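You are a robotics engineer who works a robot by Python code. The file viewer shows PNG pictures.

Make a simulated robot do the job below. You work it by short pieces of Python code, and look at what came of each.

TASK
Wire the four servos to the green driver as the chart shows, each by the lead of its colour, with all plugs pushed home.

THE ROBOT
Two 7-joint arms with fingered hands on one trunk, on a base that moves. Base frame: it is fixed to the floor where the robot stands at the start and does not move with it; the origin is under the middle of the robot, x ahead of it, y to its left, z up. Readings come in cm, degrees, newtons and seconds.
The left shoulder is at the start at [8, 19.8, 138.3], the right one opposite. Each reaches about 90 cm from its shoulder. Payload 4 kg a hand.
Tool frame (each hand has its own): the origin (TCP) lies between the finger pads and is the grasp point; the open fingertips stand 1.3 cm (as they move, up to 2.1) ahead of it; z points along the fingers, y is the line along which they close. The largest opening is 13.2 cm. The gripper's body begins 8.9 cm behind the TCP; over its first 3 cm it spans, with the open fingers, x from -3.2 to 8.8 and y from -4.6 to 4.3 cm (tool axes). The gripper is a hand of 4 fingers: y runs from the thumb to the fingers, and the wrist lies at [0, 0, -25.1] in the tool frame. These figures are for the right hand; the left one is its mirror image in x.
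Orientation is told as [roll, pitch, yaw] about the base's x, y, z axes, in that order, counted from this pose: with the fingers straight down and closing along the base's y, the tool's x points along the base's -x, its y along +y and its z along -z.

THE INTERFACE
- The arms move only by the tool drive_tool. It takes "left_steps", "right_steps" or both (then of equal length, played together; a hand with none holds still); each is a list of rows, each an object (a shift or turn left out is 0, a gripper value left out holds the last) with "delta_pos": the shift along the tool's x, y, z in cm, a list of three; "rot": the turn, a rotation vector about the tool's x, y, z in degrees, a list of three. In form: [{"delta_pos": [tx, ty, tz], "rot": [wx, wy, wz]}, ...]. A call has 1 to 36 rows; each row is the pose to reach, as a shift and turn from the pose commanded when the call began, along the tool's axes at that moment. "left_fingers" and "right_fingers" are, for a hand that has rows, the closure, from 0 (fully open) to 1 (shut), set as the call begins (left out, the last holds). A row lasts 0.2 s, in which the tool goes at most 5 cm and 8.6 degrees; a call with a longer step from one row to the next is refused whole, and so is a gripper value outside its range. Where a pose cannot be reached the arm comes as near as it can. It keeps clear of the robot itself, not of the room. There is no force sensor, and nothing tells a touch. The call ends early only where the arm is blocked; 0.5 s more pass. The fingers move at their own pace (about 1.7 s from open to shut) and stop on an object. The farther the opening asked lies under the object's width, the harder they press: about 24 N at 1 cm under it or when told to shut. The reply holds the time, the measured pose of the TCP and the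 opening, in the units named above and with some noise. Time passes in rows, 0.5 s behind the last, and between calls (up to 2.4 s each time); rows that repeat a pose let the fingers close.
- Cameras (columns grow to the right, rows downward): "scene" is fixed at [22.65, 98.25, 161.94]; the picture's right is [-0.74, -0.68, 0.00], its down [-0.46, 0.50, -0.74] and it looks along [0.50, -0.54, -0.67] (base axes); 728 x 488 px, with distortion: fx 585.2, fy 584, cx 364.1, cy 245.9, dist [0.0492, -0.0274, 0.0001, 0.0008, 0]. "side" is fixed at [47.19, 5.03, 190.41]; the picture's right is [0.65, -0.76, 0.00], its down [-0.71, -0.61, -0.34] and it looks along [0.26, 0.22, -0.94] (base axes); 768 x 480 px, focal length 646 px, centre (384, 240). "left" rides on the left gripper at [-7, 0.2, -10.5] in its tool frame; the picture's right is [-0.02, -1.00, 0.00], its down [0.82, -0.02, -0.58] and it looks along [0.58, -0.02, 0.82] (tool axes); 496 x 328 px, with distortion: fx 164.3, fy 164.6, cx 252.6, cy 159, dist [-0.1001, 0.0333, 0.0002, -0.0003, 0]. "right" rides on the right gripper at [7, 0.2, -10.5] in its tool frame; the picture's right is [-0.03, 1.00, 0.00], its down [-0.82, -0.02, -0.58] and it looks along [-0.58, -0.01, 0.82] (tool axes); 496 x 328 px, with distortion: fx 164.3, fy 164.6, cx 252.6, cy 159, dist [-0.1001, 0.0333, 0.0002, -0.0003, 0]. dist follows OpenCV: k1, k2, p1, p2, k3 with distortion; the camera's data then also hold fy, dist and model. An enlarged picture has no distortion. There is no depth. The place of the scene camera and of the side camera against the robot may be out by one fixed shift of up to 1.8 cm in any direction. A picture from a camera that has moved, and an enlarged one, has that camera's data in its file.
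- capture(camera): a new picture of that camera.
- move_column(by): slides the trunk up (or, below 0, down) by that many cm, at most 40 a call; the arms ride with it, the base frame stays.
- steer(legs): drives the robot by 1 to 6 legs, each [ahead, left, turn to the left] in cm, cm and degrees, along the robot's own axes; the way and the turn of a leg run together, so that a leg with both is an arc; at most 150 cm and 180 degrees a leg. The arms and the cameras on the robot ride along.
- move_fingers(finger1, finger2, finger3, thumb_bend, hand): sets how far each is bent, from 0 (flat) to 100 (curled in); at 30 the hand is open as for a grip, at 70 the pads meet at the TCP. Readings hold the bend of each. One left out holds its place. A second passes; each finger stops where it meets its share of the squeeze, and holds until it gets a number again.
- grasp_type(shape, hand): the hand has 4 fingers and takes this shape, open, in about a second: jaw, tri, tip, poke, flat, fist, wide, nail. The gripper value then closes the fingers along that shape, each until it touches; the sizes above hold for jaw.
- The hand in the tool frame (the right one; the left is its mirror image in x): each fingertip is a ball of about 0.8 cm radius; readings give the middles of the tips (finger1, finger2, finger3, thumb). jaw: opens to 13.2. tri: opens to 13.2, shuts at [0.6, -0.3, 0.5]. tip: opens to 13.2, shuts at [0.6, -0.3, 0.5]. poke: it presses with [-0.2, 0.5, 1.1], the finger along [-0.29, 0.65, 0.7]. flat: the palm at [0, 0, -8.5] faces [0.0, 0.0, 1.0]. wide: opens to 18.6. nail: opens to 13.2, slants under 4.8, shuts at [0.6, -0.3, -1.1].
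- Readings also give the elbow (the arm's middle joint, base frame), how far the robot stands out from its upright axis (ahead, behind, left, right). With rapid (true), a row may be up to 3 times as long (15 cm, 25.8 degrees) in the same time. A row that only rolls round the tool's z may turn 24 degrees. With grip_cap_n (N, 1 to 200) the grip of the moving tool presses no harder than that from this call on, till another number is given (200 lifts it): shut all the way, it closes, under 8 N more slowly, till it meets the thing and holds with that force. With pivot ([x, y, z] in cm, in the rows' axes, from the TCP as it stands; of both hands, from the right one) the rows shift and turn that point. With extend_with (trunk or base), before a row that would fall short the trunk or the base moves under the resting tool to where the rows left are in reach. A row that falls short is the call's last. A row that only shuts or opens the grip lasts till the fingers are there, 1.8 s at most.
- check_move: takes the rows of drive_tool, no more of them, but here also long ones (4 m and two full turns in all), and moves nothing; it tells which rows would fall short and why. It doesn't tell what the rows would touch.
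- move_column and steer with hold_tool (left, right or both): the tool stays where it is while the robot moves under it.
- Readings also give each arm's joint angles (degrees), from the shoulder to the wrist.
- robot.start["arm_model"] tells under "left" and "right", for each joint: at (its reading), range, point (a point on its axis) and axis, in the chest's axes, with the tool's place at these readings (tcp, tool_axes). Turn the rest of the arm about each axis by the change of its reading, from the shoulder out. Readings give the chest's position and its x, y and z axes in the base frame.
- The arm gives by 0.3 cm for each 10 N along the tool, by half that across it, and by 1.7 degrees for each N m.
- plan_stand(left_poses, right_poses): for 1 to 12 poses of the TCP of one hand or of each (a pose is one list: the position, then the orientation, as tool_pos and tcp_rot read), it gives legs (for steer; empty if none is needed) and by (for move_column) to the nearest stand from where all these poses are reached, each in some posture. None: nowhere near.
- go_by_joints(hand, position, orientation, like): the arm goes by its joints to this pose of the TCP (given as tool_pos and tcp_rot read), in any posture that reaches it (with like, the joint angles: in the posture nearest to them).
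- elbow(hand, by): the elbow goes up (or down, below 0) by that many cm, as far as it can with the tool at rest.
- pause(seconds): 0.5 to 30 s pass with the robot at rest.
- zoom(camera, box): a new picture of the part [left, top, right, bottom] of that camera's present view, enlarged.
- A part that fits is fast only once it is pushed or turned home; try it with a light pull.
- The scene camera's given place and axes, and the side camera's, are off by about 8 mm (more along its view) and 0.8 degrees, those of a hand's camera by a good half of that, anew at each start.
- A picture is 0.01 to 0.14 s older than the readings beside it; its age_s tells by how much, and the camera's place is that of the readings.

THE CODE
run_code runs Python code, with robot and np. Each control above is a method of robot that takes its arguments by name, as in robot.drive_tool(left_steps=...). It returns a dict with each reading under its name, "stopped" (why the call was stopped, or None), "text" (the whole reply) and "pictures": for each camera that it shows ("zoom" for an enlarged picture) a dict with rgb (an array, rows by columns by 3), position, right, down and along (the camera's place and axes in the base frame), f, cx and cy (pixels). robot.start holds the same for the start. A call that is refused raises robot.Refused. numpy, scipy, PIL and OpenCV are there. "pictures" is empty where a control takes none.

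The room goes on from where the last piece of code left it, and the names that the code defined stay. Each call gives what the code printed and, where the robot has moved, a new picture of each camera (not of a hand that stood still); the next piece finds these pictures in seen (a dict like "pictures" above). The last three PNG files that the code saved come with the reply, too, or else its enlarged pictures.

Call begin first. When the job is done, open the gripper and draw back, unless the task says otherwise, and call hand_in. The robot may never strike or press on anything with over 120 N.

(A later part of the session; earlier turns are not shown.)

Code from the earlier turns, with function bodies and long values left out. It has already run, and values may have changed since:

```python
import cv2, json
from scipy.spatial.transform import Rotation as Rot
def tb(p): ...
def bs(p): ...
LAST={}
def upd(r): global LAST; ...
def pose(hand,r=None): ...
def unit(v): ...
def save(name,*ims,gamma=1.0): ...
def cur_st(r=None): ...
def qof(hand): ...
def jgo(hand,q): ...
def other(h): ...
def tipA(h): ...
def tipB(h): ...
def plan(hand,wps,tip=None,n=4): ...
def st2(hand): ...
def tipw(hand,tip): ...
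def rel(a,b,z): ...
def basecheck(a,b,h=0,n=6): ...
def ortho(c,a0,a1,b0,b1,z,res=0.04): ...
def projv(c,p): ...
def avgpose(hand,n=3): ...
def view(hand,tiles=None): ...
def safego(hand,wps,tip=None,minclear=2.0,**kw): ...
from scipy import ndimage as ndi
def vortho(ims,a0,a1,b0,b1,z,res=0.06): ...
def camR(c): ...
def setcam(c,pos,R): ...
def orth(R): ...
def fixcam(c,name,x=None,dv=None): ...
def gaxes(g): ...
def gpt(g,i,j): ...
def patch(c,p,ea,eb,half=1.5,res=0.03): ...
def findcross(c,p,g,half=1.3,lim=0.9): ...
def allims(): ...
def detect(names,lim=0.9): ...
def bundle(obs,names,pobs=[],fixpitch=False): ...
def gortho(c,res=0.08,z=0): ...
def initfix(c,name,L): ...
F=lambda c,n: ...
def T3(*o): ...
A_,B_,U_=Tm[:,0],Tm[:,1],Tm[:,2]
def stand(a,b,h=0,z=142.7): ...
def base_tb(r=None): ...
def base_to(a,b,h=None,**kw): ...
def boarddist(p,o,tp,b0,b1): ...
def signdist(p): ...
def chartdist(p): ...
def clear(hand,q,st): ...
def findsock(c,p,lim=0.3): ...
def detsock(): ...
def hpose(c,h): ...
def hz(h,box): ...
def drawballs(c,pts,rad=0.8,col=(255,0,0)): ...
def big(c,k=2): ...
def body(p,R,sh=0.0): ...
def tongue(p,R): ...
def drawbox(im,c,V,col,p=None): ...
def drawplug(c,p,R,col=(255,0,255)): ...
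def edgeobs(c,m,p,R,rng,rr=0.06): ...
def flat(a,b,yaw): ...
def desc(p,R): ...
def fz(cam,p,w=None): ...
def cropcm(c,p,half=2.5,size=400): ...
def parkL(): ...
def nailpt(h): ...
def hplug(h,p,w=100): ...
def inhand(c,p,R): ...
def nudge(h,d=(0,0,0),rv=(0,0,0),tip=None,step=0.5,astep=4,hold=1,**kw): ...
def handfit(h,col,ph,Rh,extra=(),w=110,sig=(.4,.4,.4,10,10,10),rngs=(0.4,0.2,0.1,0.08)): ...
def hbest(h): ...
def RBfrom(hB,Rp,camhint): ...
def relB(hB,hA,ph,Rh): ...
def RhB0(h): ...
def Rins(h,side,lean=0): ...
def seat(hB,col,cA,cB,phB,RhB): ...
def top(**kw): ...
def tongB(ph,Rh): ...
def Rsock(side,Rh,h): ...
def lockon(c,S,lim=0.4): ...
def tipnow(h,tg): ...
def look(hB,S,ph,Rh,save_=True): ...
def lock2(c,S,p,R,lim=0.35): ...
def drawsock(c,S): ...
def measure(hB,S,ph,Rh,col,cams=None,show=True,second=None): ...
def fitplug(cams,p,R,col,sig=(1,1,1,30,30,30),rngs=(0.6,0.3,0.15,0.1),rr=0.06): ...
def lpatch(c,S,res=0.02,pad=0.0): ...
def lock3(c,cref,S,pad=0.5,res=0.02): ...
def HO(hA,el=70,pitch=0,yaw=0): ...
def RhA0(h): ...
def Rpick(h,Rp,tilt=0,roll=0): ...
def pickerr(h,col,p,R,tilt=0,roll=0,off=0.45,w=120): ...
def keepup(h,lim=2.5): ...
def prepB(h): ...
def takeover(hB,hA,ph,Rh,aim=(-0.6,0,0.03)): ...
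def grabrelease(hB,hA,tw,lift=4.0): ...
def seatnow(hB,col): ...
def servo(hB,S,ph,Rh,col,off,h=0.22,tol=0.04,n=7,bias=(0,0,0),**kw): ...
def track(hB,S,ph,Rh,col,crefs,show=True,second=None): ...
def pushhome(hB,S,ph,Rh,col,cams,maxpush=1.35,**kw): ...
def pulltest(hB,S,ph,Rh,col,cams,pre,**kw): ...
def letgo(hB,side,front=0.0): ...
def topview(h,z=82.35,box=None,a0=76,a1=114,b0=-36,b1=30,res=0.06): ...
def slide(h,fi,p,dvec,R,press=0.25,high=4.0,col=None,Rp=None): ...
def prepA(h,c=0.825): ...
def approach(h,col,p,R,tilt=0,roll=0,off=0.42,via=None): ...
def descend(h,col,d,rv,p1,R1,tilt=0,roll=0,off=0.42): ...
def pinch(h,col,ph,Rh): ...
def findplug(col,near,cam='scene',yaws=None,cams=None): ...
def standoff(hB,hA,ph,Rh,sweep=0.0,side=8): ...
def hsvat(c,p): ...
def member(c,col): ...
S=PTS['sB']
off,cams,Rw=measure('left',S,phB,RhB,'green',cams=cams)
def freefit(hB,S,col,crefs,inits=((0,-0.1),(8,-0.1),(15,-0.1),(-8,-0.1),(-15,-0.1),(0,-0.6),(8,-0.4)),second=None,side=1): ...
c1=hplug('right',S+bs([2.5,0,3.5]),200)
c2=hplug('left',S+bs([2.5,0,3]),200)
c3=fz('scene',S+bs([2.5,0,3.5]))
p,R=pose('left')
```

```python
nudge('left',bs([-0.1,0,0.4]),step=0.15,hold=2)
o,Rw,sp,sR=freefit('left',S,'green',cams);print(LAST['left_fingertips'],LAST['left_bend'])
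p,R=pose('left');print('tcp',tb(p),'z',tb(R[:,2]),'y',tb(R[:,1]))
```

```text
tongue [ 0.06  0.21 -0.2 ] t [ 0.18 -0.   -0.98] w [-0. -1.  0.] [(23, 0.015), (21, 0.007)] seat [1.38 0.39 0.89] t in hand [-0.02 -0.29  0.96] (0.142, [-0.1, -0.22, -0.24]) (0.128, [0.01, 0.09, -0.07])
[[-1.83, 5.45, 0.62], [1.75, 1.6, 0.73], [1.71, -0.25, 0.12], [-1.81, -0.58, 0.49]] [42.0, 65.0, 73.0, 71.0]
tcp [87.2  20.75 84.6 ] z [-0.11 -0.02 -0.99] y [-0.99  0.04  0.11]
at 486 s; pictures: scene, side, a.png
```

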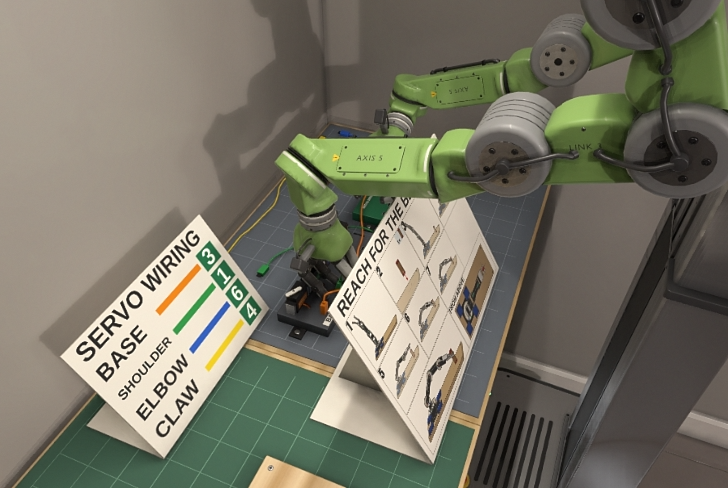

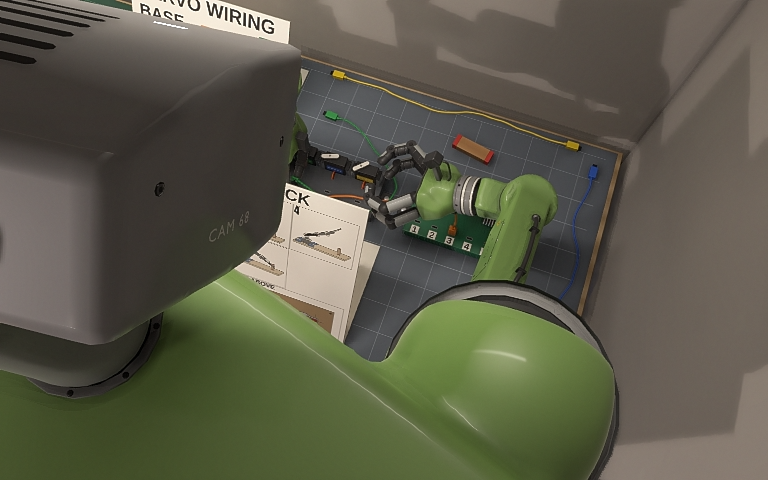

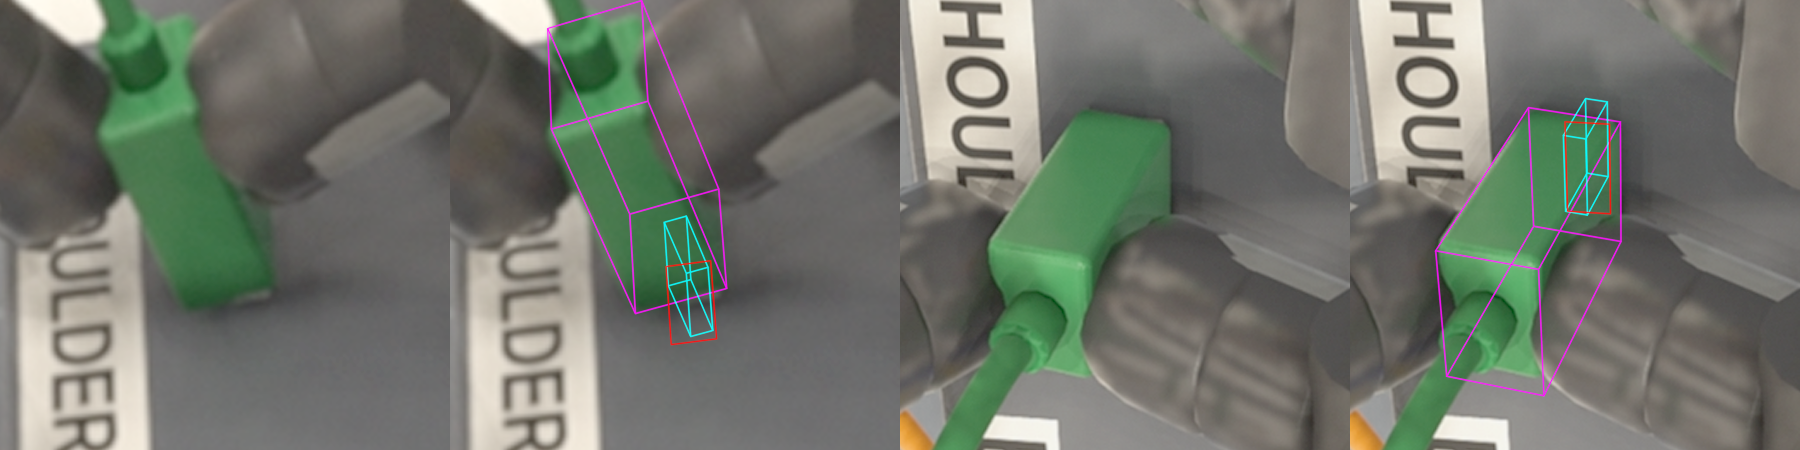

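```python
def midB(h):
    f=np.array(LAST[h+'_fingertips']);return (f[1]+f[2])/2
def stat(h='left',col='green'):
    r=freefit(h,S,col,cams);p,R=pose(h)
    print('   tips',LAST[h+'_fingertips'][1:],LAST[h+'_bend'],'tcp',tb(p),'z',tb(R[:,2]),'sign',clear(h,qof(h),cur_st())['sign'][0]);return r
# z_tool has a=-0.11 -> want +; rotation about +b by negative angle turns -z toward +a
test=Rot.from_rotvec(-3*B_,degrees=True).apply(pose('left')[1][:,2]);print(tb(test))
nudge('left',bs([-0.1,0,0.05]),rv=-3*B_,tip=midB('left'),astep=1.5,hold=1)
upd(robot.move_fingers(finger3=70.5,hand='left'));upd(robot.pause(seconds=0.5))
o,Rw,sp,sR=stat()
```

```text
[-0.06 -0.02 -1.  ]
tongue [-0.02  0.04 -0.54] t [ 0.07 -0.01 -1.  ] w [ 0.06 -1.    0.01] [(35, 0.02), (22, 0.018)] seat [1.67 0.44 1.27] t in hand [-0.01 -0.13  0.99] (0.118, [-0.08, 0.04, 0.05]) (0.131, [-0.06, -0.02, 0.02])
   tips [[1.78, 1.59, 0.73], [1.74, -0.49, 0.51], [-1.81, -0.58, 0.49]] [42.0, 64.0, 71.0, 71.0] tcp [87.34 20.89 84.66] z [-0.07 -0.02 -1.  ] sign 1.9
at 489 s; pictures: scene, side, a.png
```

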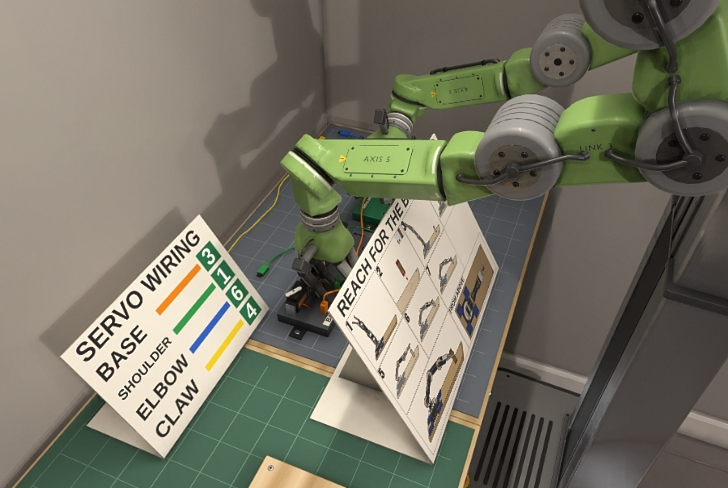

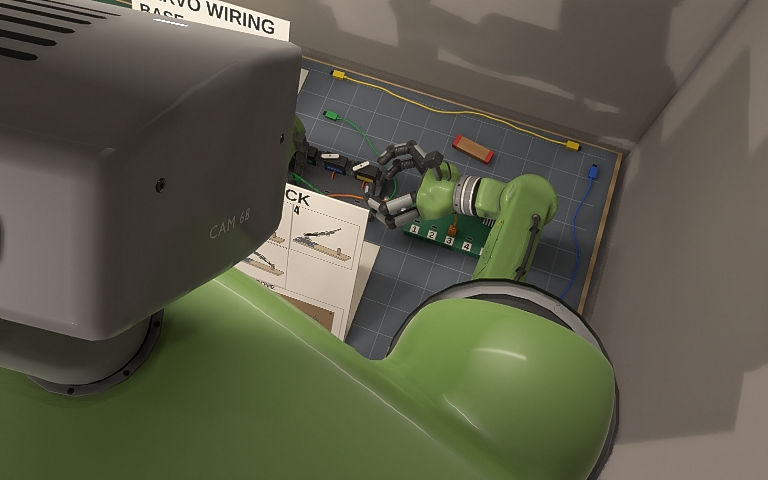

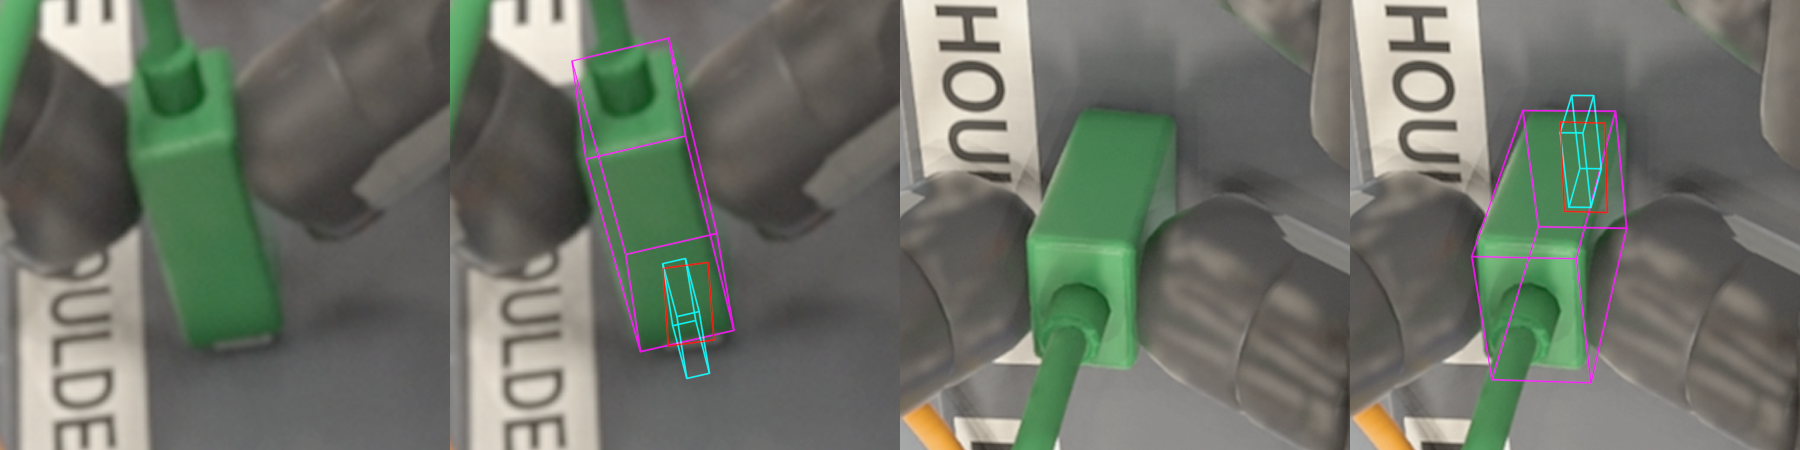

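```python
nudge('left',bs([-0.05,-0.05,0.0]),rv=-2.5*B_,tip=midB('left'),astep=1.5,hold=1)
upd(robot.move_fingers(finger3=69,hand='left'))
nudge('left',bs([-0.2,0,0.0]),step=0.1,hold=2)
o,Rw,sp,sR=stat()
nudge('left',bs([-0.05,0,0.0]),rv=-2.0*B_,tip=midB('left'),astep=1.5,hold=1)
upd(robot.move_fingers(finger3=67.8,hand='left'))
nudge('left',bs([-0.15,0,0.0]),step=0.1,hold=2)
o,Rw,sp,sR=stat()
```

```text
tongue [-0.01  0.04 -0.53] t [ 0.08 -0.   -1.  ] w [ 0.05 -1.    0.01] [(37, 0.02), (26, 0.023)] seat [1.66 0.21 1.26] t in hand [-0.01 -0.11  0.99] (0.137, [-0.01, 0.09, 0.1]) (0.127, [0.04, -0.01, 0.01])
   tips [[1.83, 1.63, 0.71], [1.84, -0.88, 0.38], [-1.81, -0.58, 0.49]] [42.0, 65.0, 70.0, 71.0] tcp [87.03 20.76 84.76] z [-0.02 -0.01 -1.  ] sign 0.9
tongue [-0.01  0.26 -0.23] t [ 0.05  0.03 -1.  ] w [ 0.08 -1.   -0.03] [(37, 0.015), (29, 0.026)] seat [ 1.45 -0.05  0.8 ] t in hand [-0.05 -0.04  1.  ] (0.14, [-0.03, -0.17, -0.18]) (0.135, [-0.06, -0.0, -0.0])
   tips [[1.83, 1.63, 0.71], [1.77, -1.37, 0.28], [-1.81, -0.58, 0.49]] [42.0, 65.0, 68.0, 71.0] tcp [86.75 20.7  84.66] z [ 0.01 -0.01 -1.  ] sign 0.6
at 497 s; pictures: scene, left, side, a.png
```

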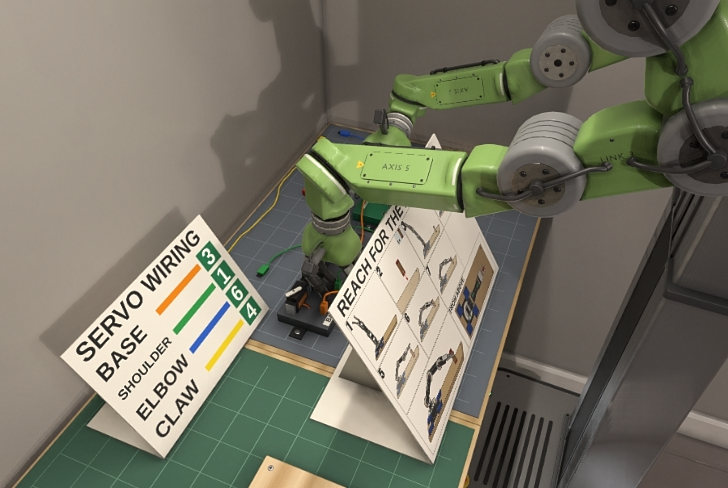

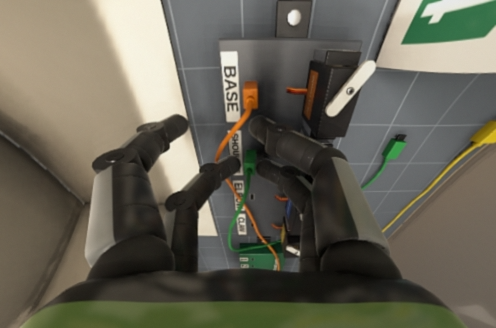

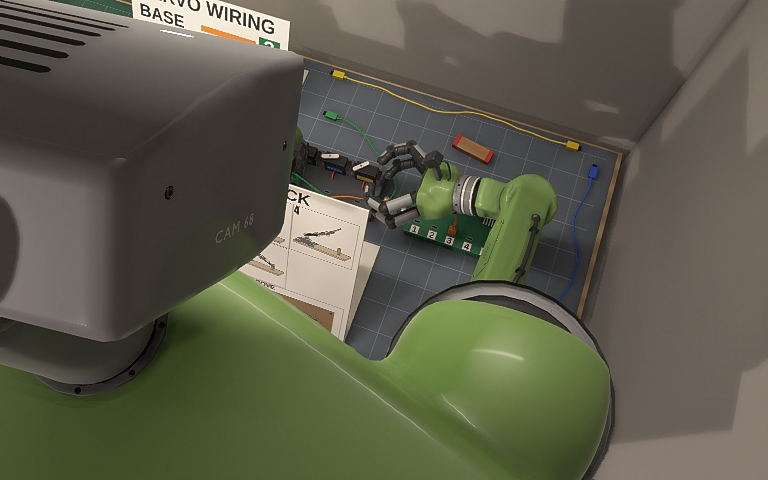

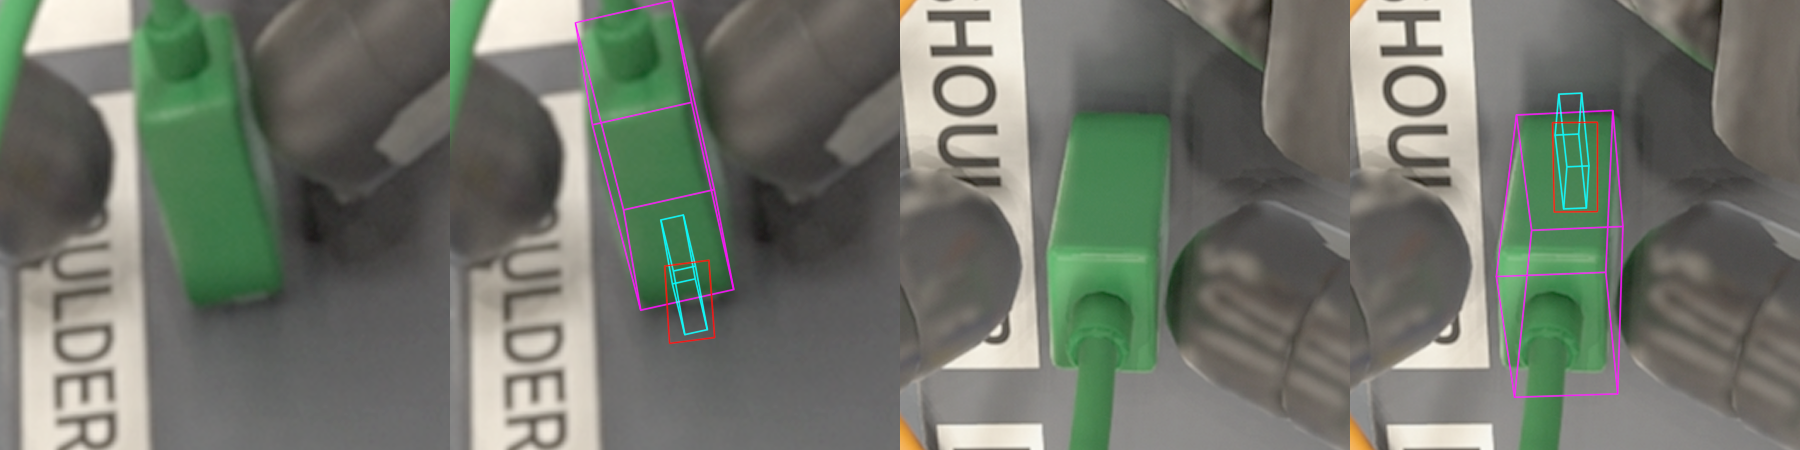

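```python
keepup('left',9)
upd(robot.move_fingers(finger2=64,finger3=66,hand='left'));upd(robot.pause(seconds=0.5))
o,Rw,sp,sR=stat()
c1=hplug('right',S+bs([2.5,0,3.5]),120)
save('b',big(c1,2)['rgb'],gamma=0.6)
```

```text
elbow (1.3, 'arm4')
tongue [-0.02  0.03 -0.54] t [ 0.05  0.   -1.  ] w [ 0.03 -1.   -0.  ] [(37, 0.034), (33, 0.019)] seat [ 1.67 -0.22  1.18] t in hand [-0.02 -0.04  1.  ] (0.087, [-0.01, 0.08, 0.09]) (0.101, [0.04, -0.01, 0.01])
   tips [[1.77, 1.85, 0.53], [1.79, -1.42, 0.12], [-1.81, -0.58, 0.49]] [42.0, 64.0, 67.0, 71.0] tcp [86.61 20.83 84.47] z [ 0.01 -0.01 -1.  ] sign 1.3
at 500 s; pictures: scene, side, a.png, b.png
```

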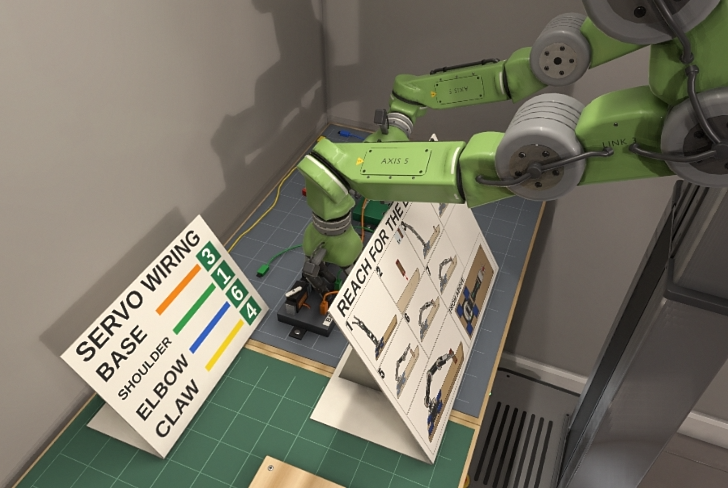

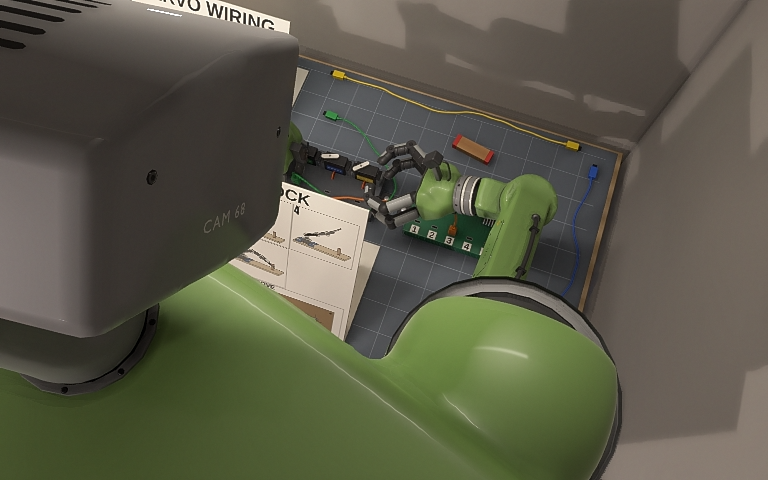

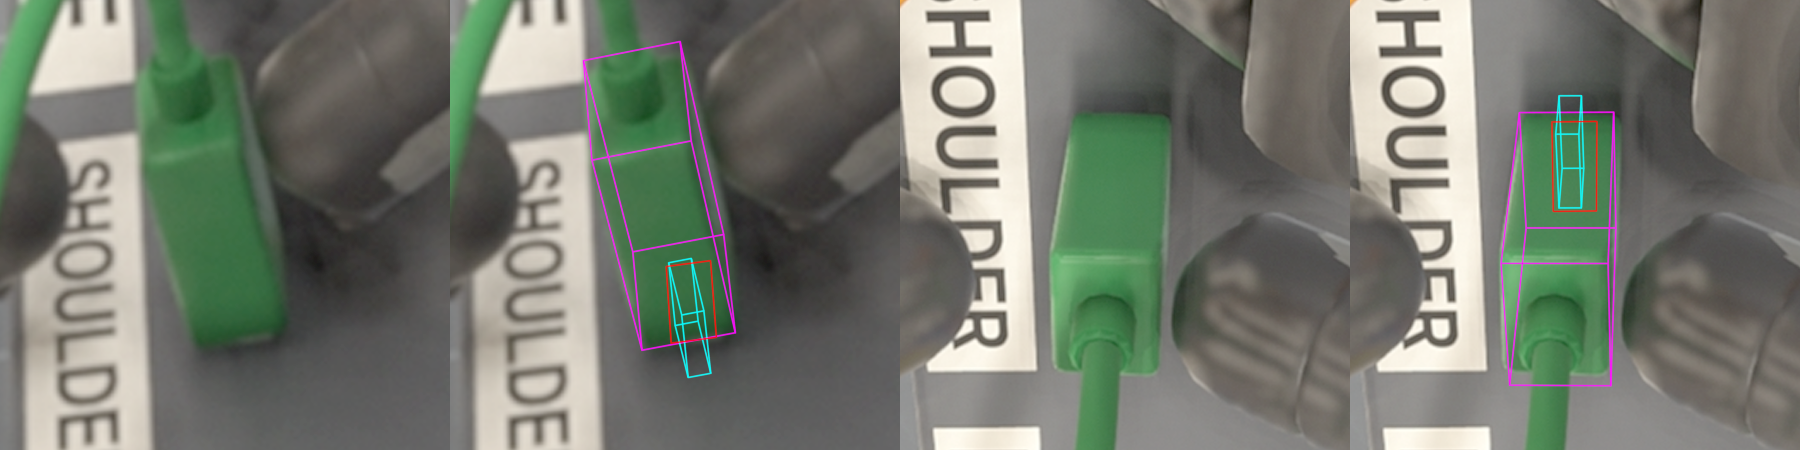

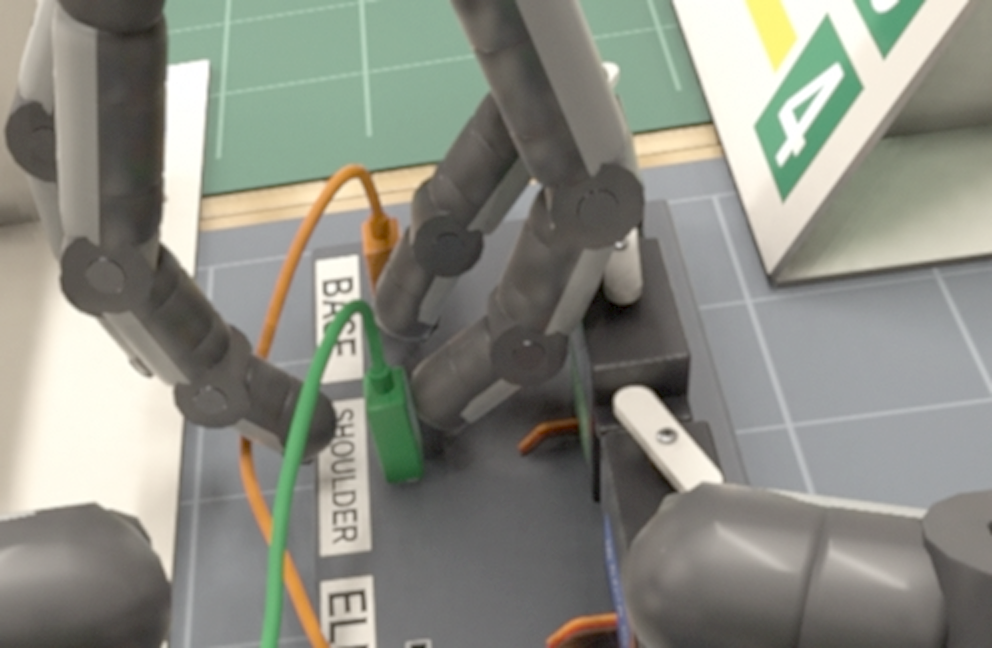

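```python
print(LAST['trunk travel left (down, up)'])
nudge('left',bs([0.08,-0.05,0.5]),step=0.2,hold=2)
top(hold_tool='both');keepup('left',9)
upd(robot.move_fingers(finger2=65,finger3=65.5,hand='left'));upd(robot.pause(seconds=0.5))
o,Rw,sp,sR=stat()
```

```text
[-83.3, 0.7]
chest 142.18
elbow (1.9, 'arm4')
tongue [-0.   -0.01 -0.56] t [ 0.06 -0.02 -1.  ] w [ 0.04 -1.    0.02] [(37, 0.026), (33, 0.024)] seat [ 1.63 -0.13  1.74] t in hand [ 0.01 -0.05  1.  ] (0.087, [-0.03, 0.07, 0.08]) (0.088, [-0.04, 0.06, -0.04])
   tips [[1.74, 1.57, 0.51], [1.87, -1.57, 0.31], [-1.81, -0.58, 0.49]] [42.0, 65.0, 66.0, 71.0] tcp [86.63 20.81 85.01] z [ 0.01 -0.01 -1.  ] sign 2.0
at 505 s; pictures: scene, left, side, a.png
```

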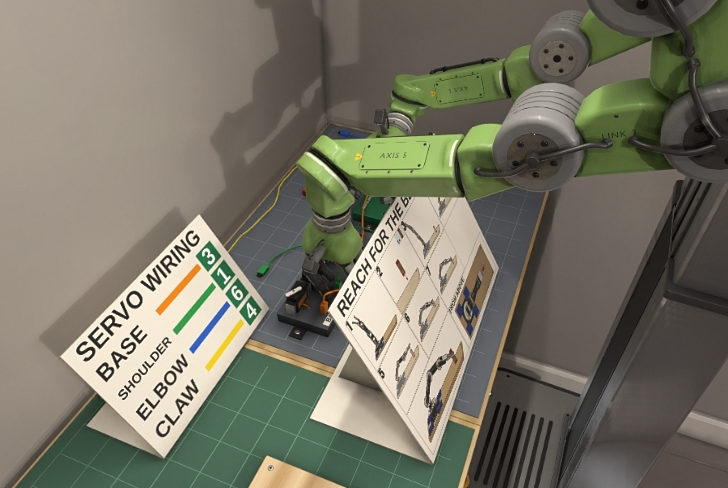

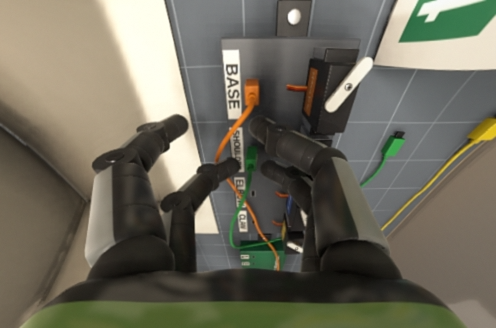

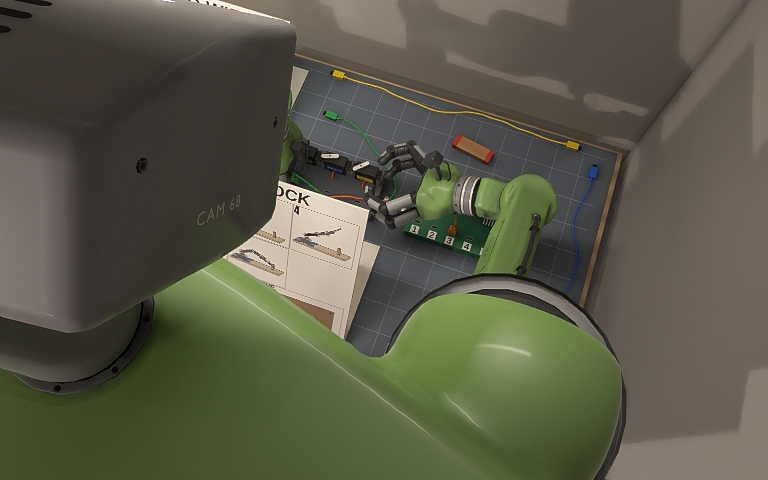

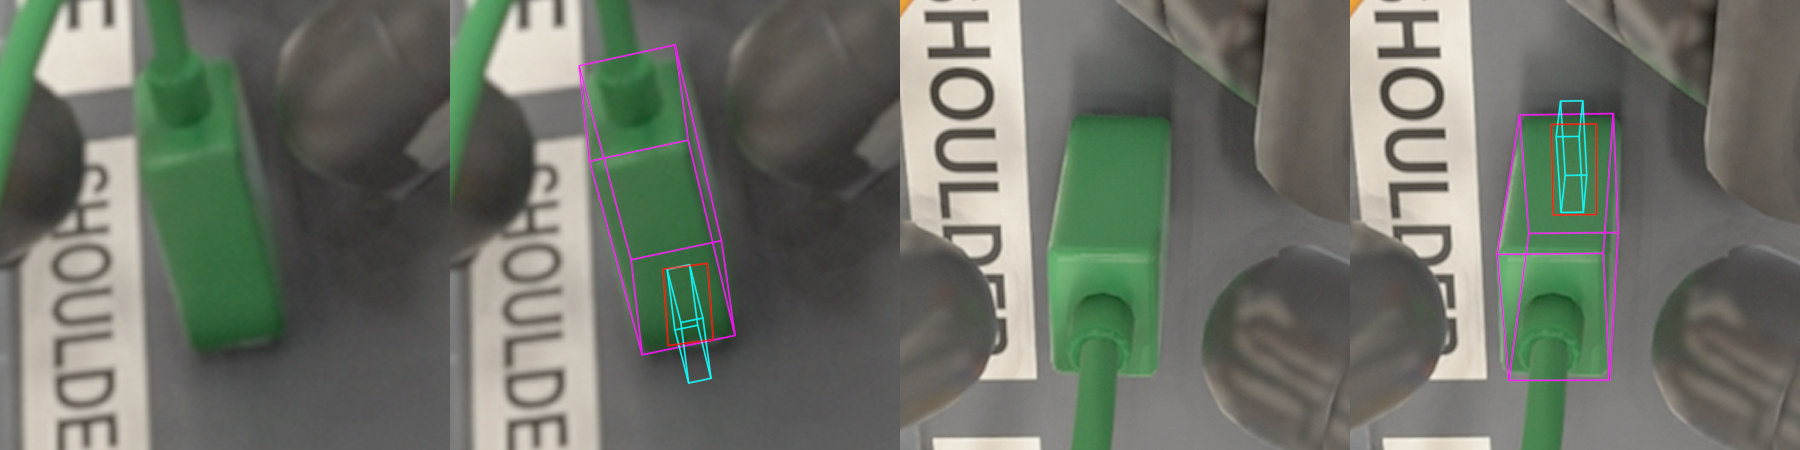

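```python
nudge('left',bs([0.08,-0.08,0.32]),step=0.2,hold=2)
upd(robot.move_fingers(finger2=70,finger3=70,hand='left'));upd(robot.pause(seconds=0.7))
o,Rw,sp,sR=stat()
nudge('left',bs([0.0,0,-0.35]),step=0.1,hold=2)
o,Rw,sp,sR=stat()
```

```text
tongue [ 0.01  0.   -0.57] t [-0.02 -0.01 -1.  ] w [ 0.02 -1.    0.  ] [(31, 0.01), (27, 0.004)] seat [ 1.51 -0.08  1.97] t in hand [-0.01  0.03  1.  ] (0.102, [-0.03, 0.07, 0.08]) (0.076, [0.06, -0.0, -0.0])
   tips [[1.82, 0.91, 0.68], [1.82, -1.12, 0.64], [-1.81, -0.58, 0.49]] [42.0, 69.0, 68.0, 71.0] tcp [86.81 20.55 85.4 ] z [ 0.01 -0.01 -1.  ] sign 2.0
tongue [-0.01 -0.03 -0.61] t [-0.01 -0.01 -1.  ] w [ 0.02 -1.    0.01] [(24, 0.009), (26, 0.012)] seat [1.44 0.09 1.72] t in hand [-0.    0.02  1.  ] (0.117, [0.01, 0.08, 0.09]) (0.094, [0.0, -0.07, 0.05])
   tips [[1.87, 1.0, 0.51], [1.83, -0.86, 0.6], [-1.81, -0.58, 0.49]] [42.0, 68.0, 70.0, 71.0] tcp [87.07 20.51 84.99] z [ 0.01 -0.01 -1.  ] sign 1.2
at 509 s; pictures: scene, left, side, a.png
```

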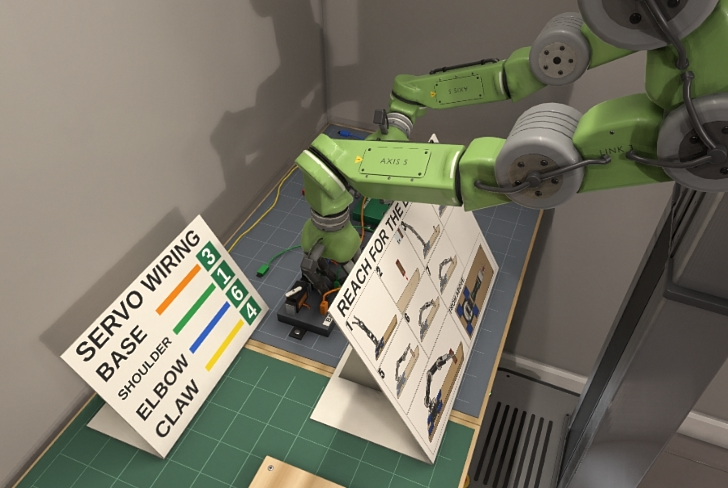

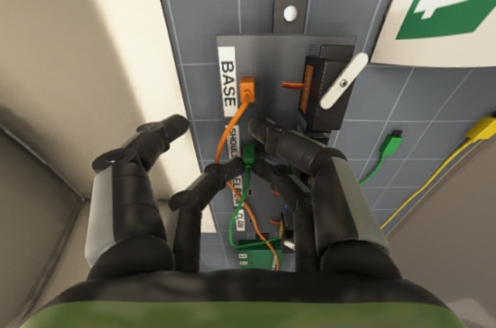

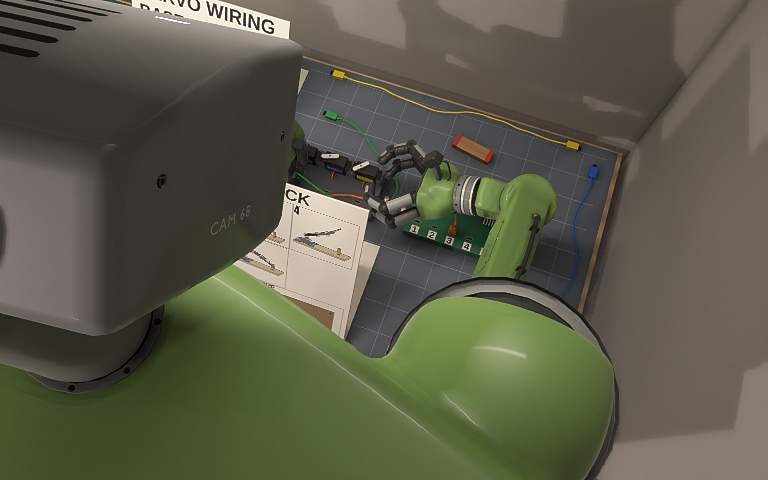

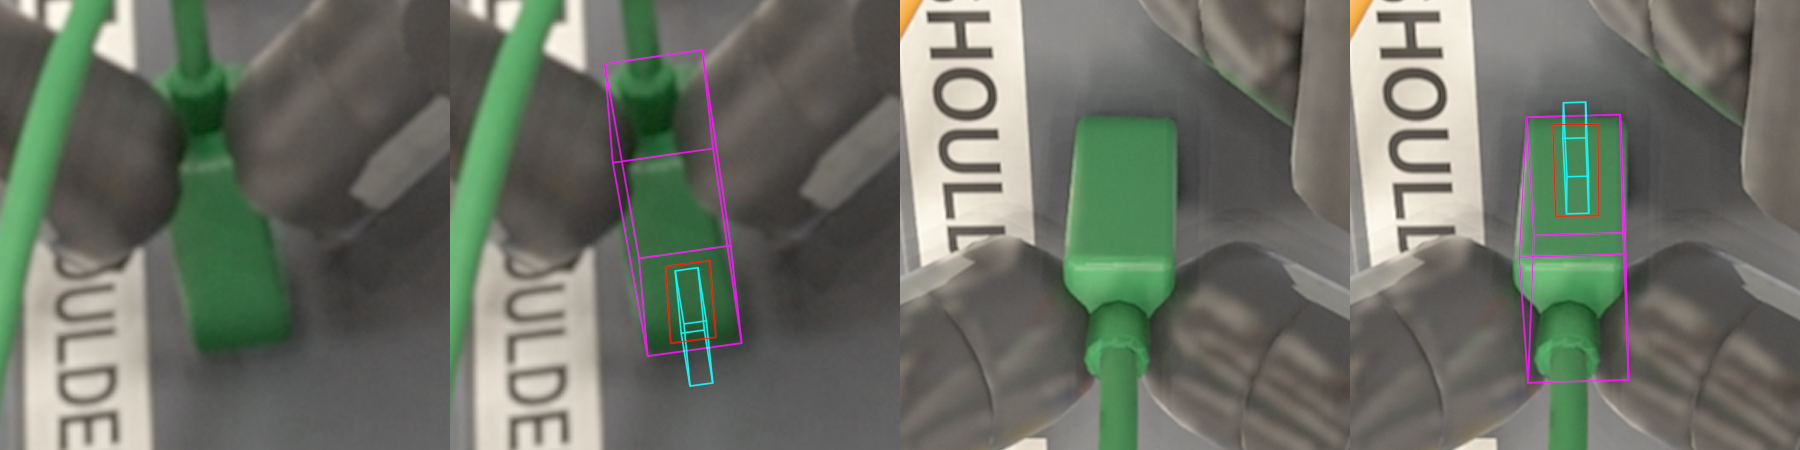

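```python
keepup('left',1.5)
nudge('left',bs([-0.12,0.05,-0.25]),step=0.1,hold=2)
o,Rw,sp,sR=stat()
nudge('left',bs([0.0,0,-0.22]),step=0.1,hold=2)
o,Rw,sp,sR=stat()
```

```text
elbow (1.9, 'arm4')
tongue [-0.01 -0.   -0.63] t [-0.05 -0.   -1.  ] w [ 0.01 -1.    0.  ] [(31, 0.015), (26, 0.004)] seat [ 1.55 -0.13  1.61] t in hand [-0.01  0.05  1.  ] (0.123, [0.03, 0.08, 0.09]) (0.097, [0.0, -0.01, 0.01])
   tips [[1.8, 0.83, 0.53], [1.78, -1.02, 0.56], [-1.81, -0.58, 0.49]] [42.0, 70.0, 68.0, 71.0] tcp [86.97 20.77 84.88] z [ 0.01 -0.01 -1.  ] sign 1.3
tongue [ 0.02  0.24 -0.29] t [ 0.05  0.02 -1.  ] w [ 0.03 -1.   -0.02] [(32, 0.024), (30, 0.019)] seat [1.31 0.06 0.93] t in hand [-0.03 -0.04  1.  ] (0.151, [-0.01, -0.17, -0.19]) (0.131, [0.0, -0.03, 0.02])
   tips [[1.83, 1.08, 0.59], [1.75, -0.77, 0.54], [-1.81, -0.58, 0.49]] [42.0, 68.0, 70.0, 71.0] tcp [86.93 20.61 84.62] z [ 0.01 -0.01 -1.  ] sign 0.8
at 513 s; pictures: scene, left, side, a.png
```

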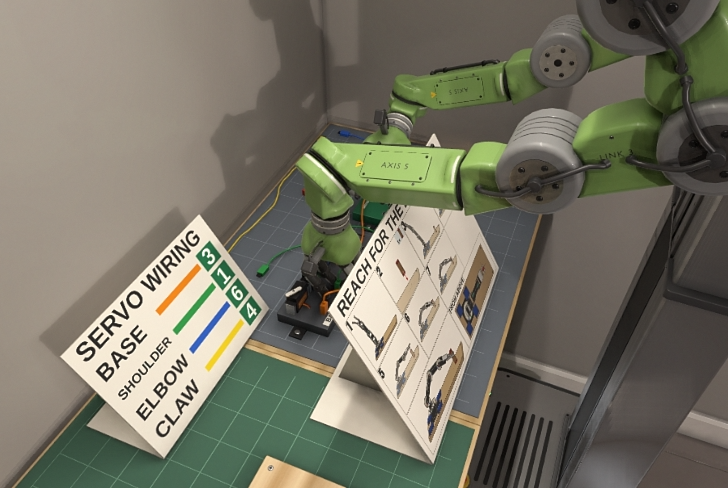

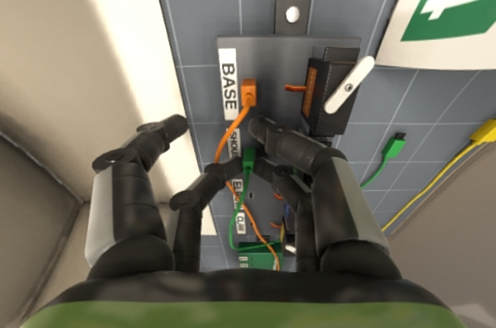

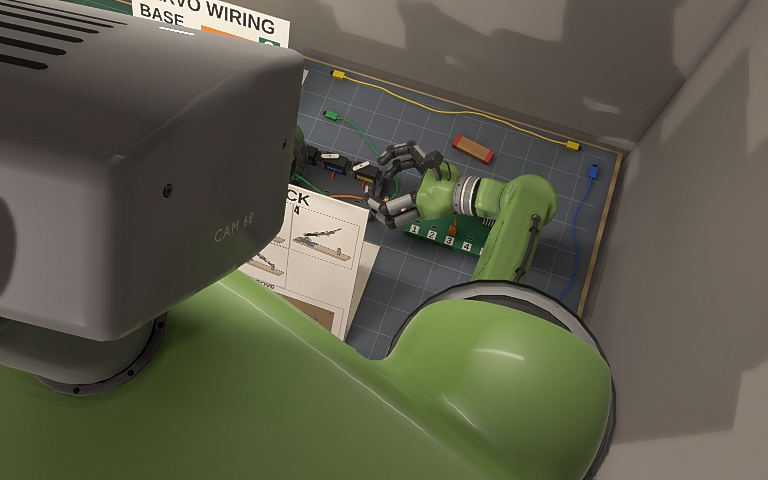

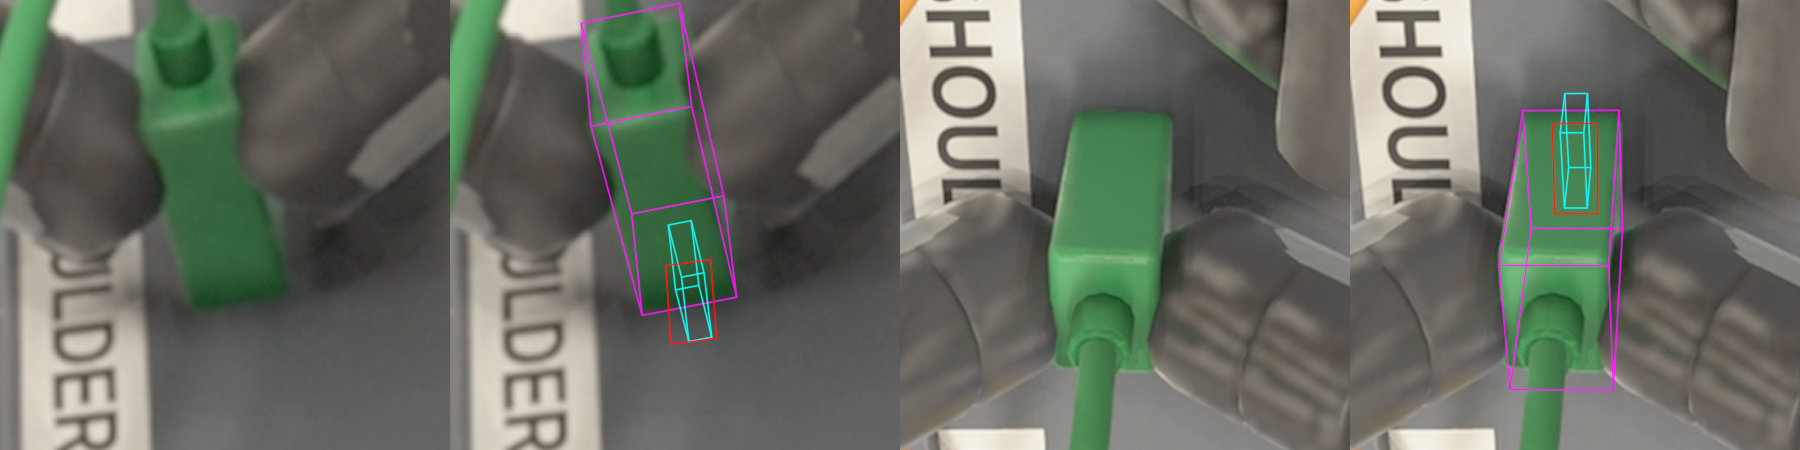

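```python
keepup('left',9)
```

```text
elbow (1.3, 'arm4')
at 514 s; pictures: scene, side
```

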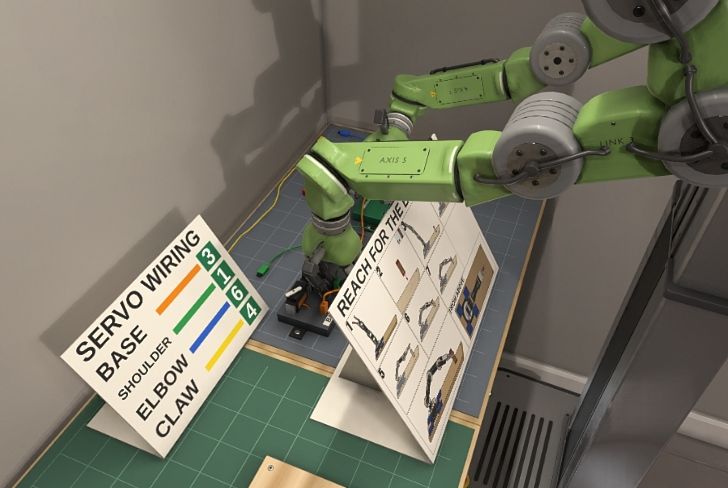

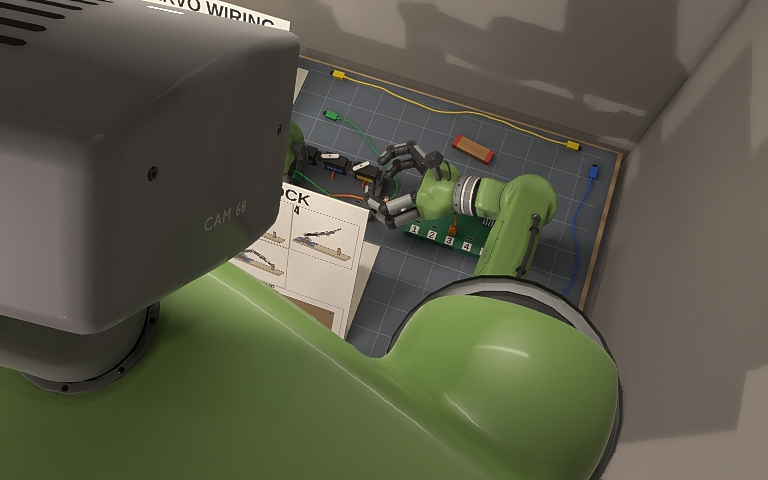

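```python
def lock3(c,cref,S,pad=0.5,res=0.02):
    """lock picture c onto the earlier, locked picture cref by the label's print"""
    r_,mr=lpatch(cref,S);t_,mt=lpatch(c,S,pad=pad);n=int(round(pad/res))
    K=cv2.getStructuringElement(cv2.MORPH_ELLIPSE,(19,19))
    def prep(im,m):
        g=im.min(-1);hi=np.percentile(g[m],97);g=np.clip(g/hi,0,1)
        sat=(im.max(-1)-im.min(-1))/(im.max(-1)+10);bad=ndi.binary_dilation((sat>0.5)&(im.max(-1)>0.45*hi)&(im[...,1]<im.max(-1)),iterations=4)
        lab=cv2.morphologyEx((g>0.62).astype(np.uint8),cv2.MORPH_CLOSE,K)>0
        return g,m&~bad,ndi.binary_erosion(lab,iterations=2)
    gr,mr,lr=prep(r_,mr);gt,mt,lt=prep(t_,mt);H,W=gr.shape
    gm=np.hypot(*np.gradient(ndi.gaussian_filter(gr,2)));w=mr&(gm>0.012)&lr
    if w.sum()<600: w=mr&(gm>0.012)&ndi.binary_dilation(gr>0.7,iterations=5);lt=np.ones_like(lt)
    I,J=np.where(w);v=gr[I,J];mt=mt&lt
    def cost(i,j):
        ii,jj=np.clip(I+i,0,gt.shape[0]-1),np.clip(J+j,0,gt.shape[1]-1);ok=mt[ii,jj]
        d=np.abs(gt[ii,jj]-v)
        return np.minimum(d[ok],0.3).mean()+0.04*(1-ok.mean())+0.08*res**2*((i-n)**2+(j-n)**2) if ok.sum()>200 else 1
    C=np.array([[cost(i,j) for j in range(2*n+1)] for i in range(2*n+1)]);i,j=np.unravel_index(C.argmin(),C.shape)
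    d=(i-n)*res*A_+(j-n)*res*B_;los=unit(S-c['position']);d=d-los*(d@los)
    c2=dict(c);c2['position']=c['position']-d
    if 'hp' in c: c2['hp']=(c['hp'][0]-d,c['hp'][1])
    return c2,(round(float(C.min()),3),tb(d).round(2).tolist())
o,Rw,sp,sR=stat()
upd(robot.move_fingers(finger2=72,finger3=71.5,hand='left'));upd(robot.pause(seconds=0.6))
o,Rw,sp,sR=stat()
nudge('left',bs([0.0,0,0.45]),step=0.1,hold=2)
o,Rw,sp,sR=stat()
```

```text
tongue [ 0.01 -0.01 -0.64] t [-0.03 -0.01 -1.  ] w [ 0.01 -1.    0.01] [(37, 0.013), (32, 0.009)] seat [ 1.52 -0.18  1.19] t in hand [-0.    0.04  1.  ] (0.097, [0.03, 0.08, 0.09]) (0.121, [0.08, 0.04, -0.03])
   tips [[1.83, 1.0, 0.59], [1.81, -1.28, 0.77], [-1.81, -0.58, 0.49]] [42.0, 69.0, 67.0, 71.0] tcp [86.81 20.68 84.54] z [ 0.01 -0.01 -1.  ] sign 1.3
tongue [ 0.02 -0.01 -0.63] t [-0.08 -0.02 -1.  ] w [ 0.01 -1.    0.01] [(37, 0.015), (32, 0.013)] seat [ 1.52 -0.27  1.11] t in hand [0.01 0.08 1.  ] (0.11, [0.03, 0.08, 0.09]) (0.114, [0.08, 0.04, -0.03])
   tips [[1.85, 0.79, 0.41], [1.82, -1.26, 0.75], [-1.81, -0.58, 0.49]] [42.0, 71.0, 66.0, 71.0] tcp [86.75 20.61 84.53] z [ 0.01 -0.01 -1.  ] sign 1.2
tongue [ 0.04  0.02 -0.5 ] t [-0.06 -0.01 -1.  ] w [-0.   -1.    0.01] [(30, 0.01), (24, 0.019)] seat [ 1.55 -0.33  1.52] t in hand [-0.    0.06  1.  ] (0.059, [0.03, 0.08, 0.09]) (0.082, [0.04, -0.04, 0.03])
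   tips [[1.8, 0.54, 0.39], [1.87, -1.46, 0.69], [-1.81, -0.58, 0.49]] [42.0, 72.0, 66.0, 71.0] tcp [86.75 20.77 84.89] z [ 0.01 -0.01 -1.  ] sign 1.0
at 518 s; pictures: scene, left, side, a.png
```

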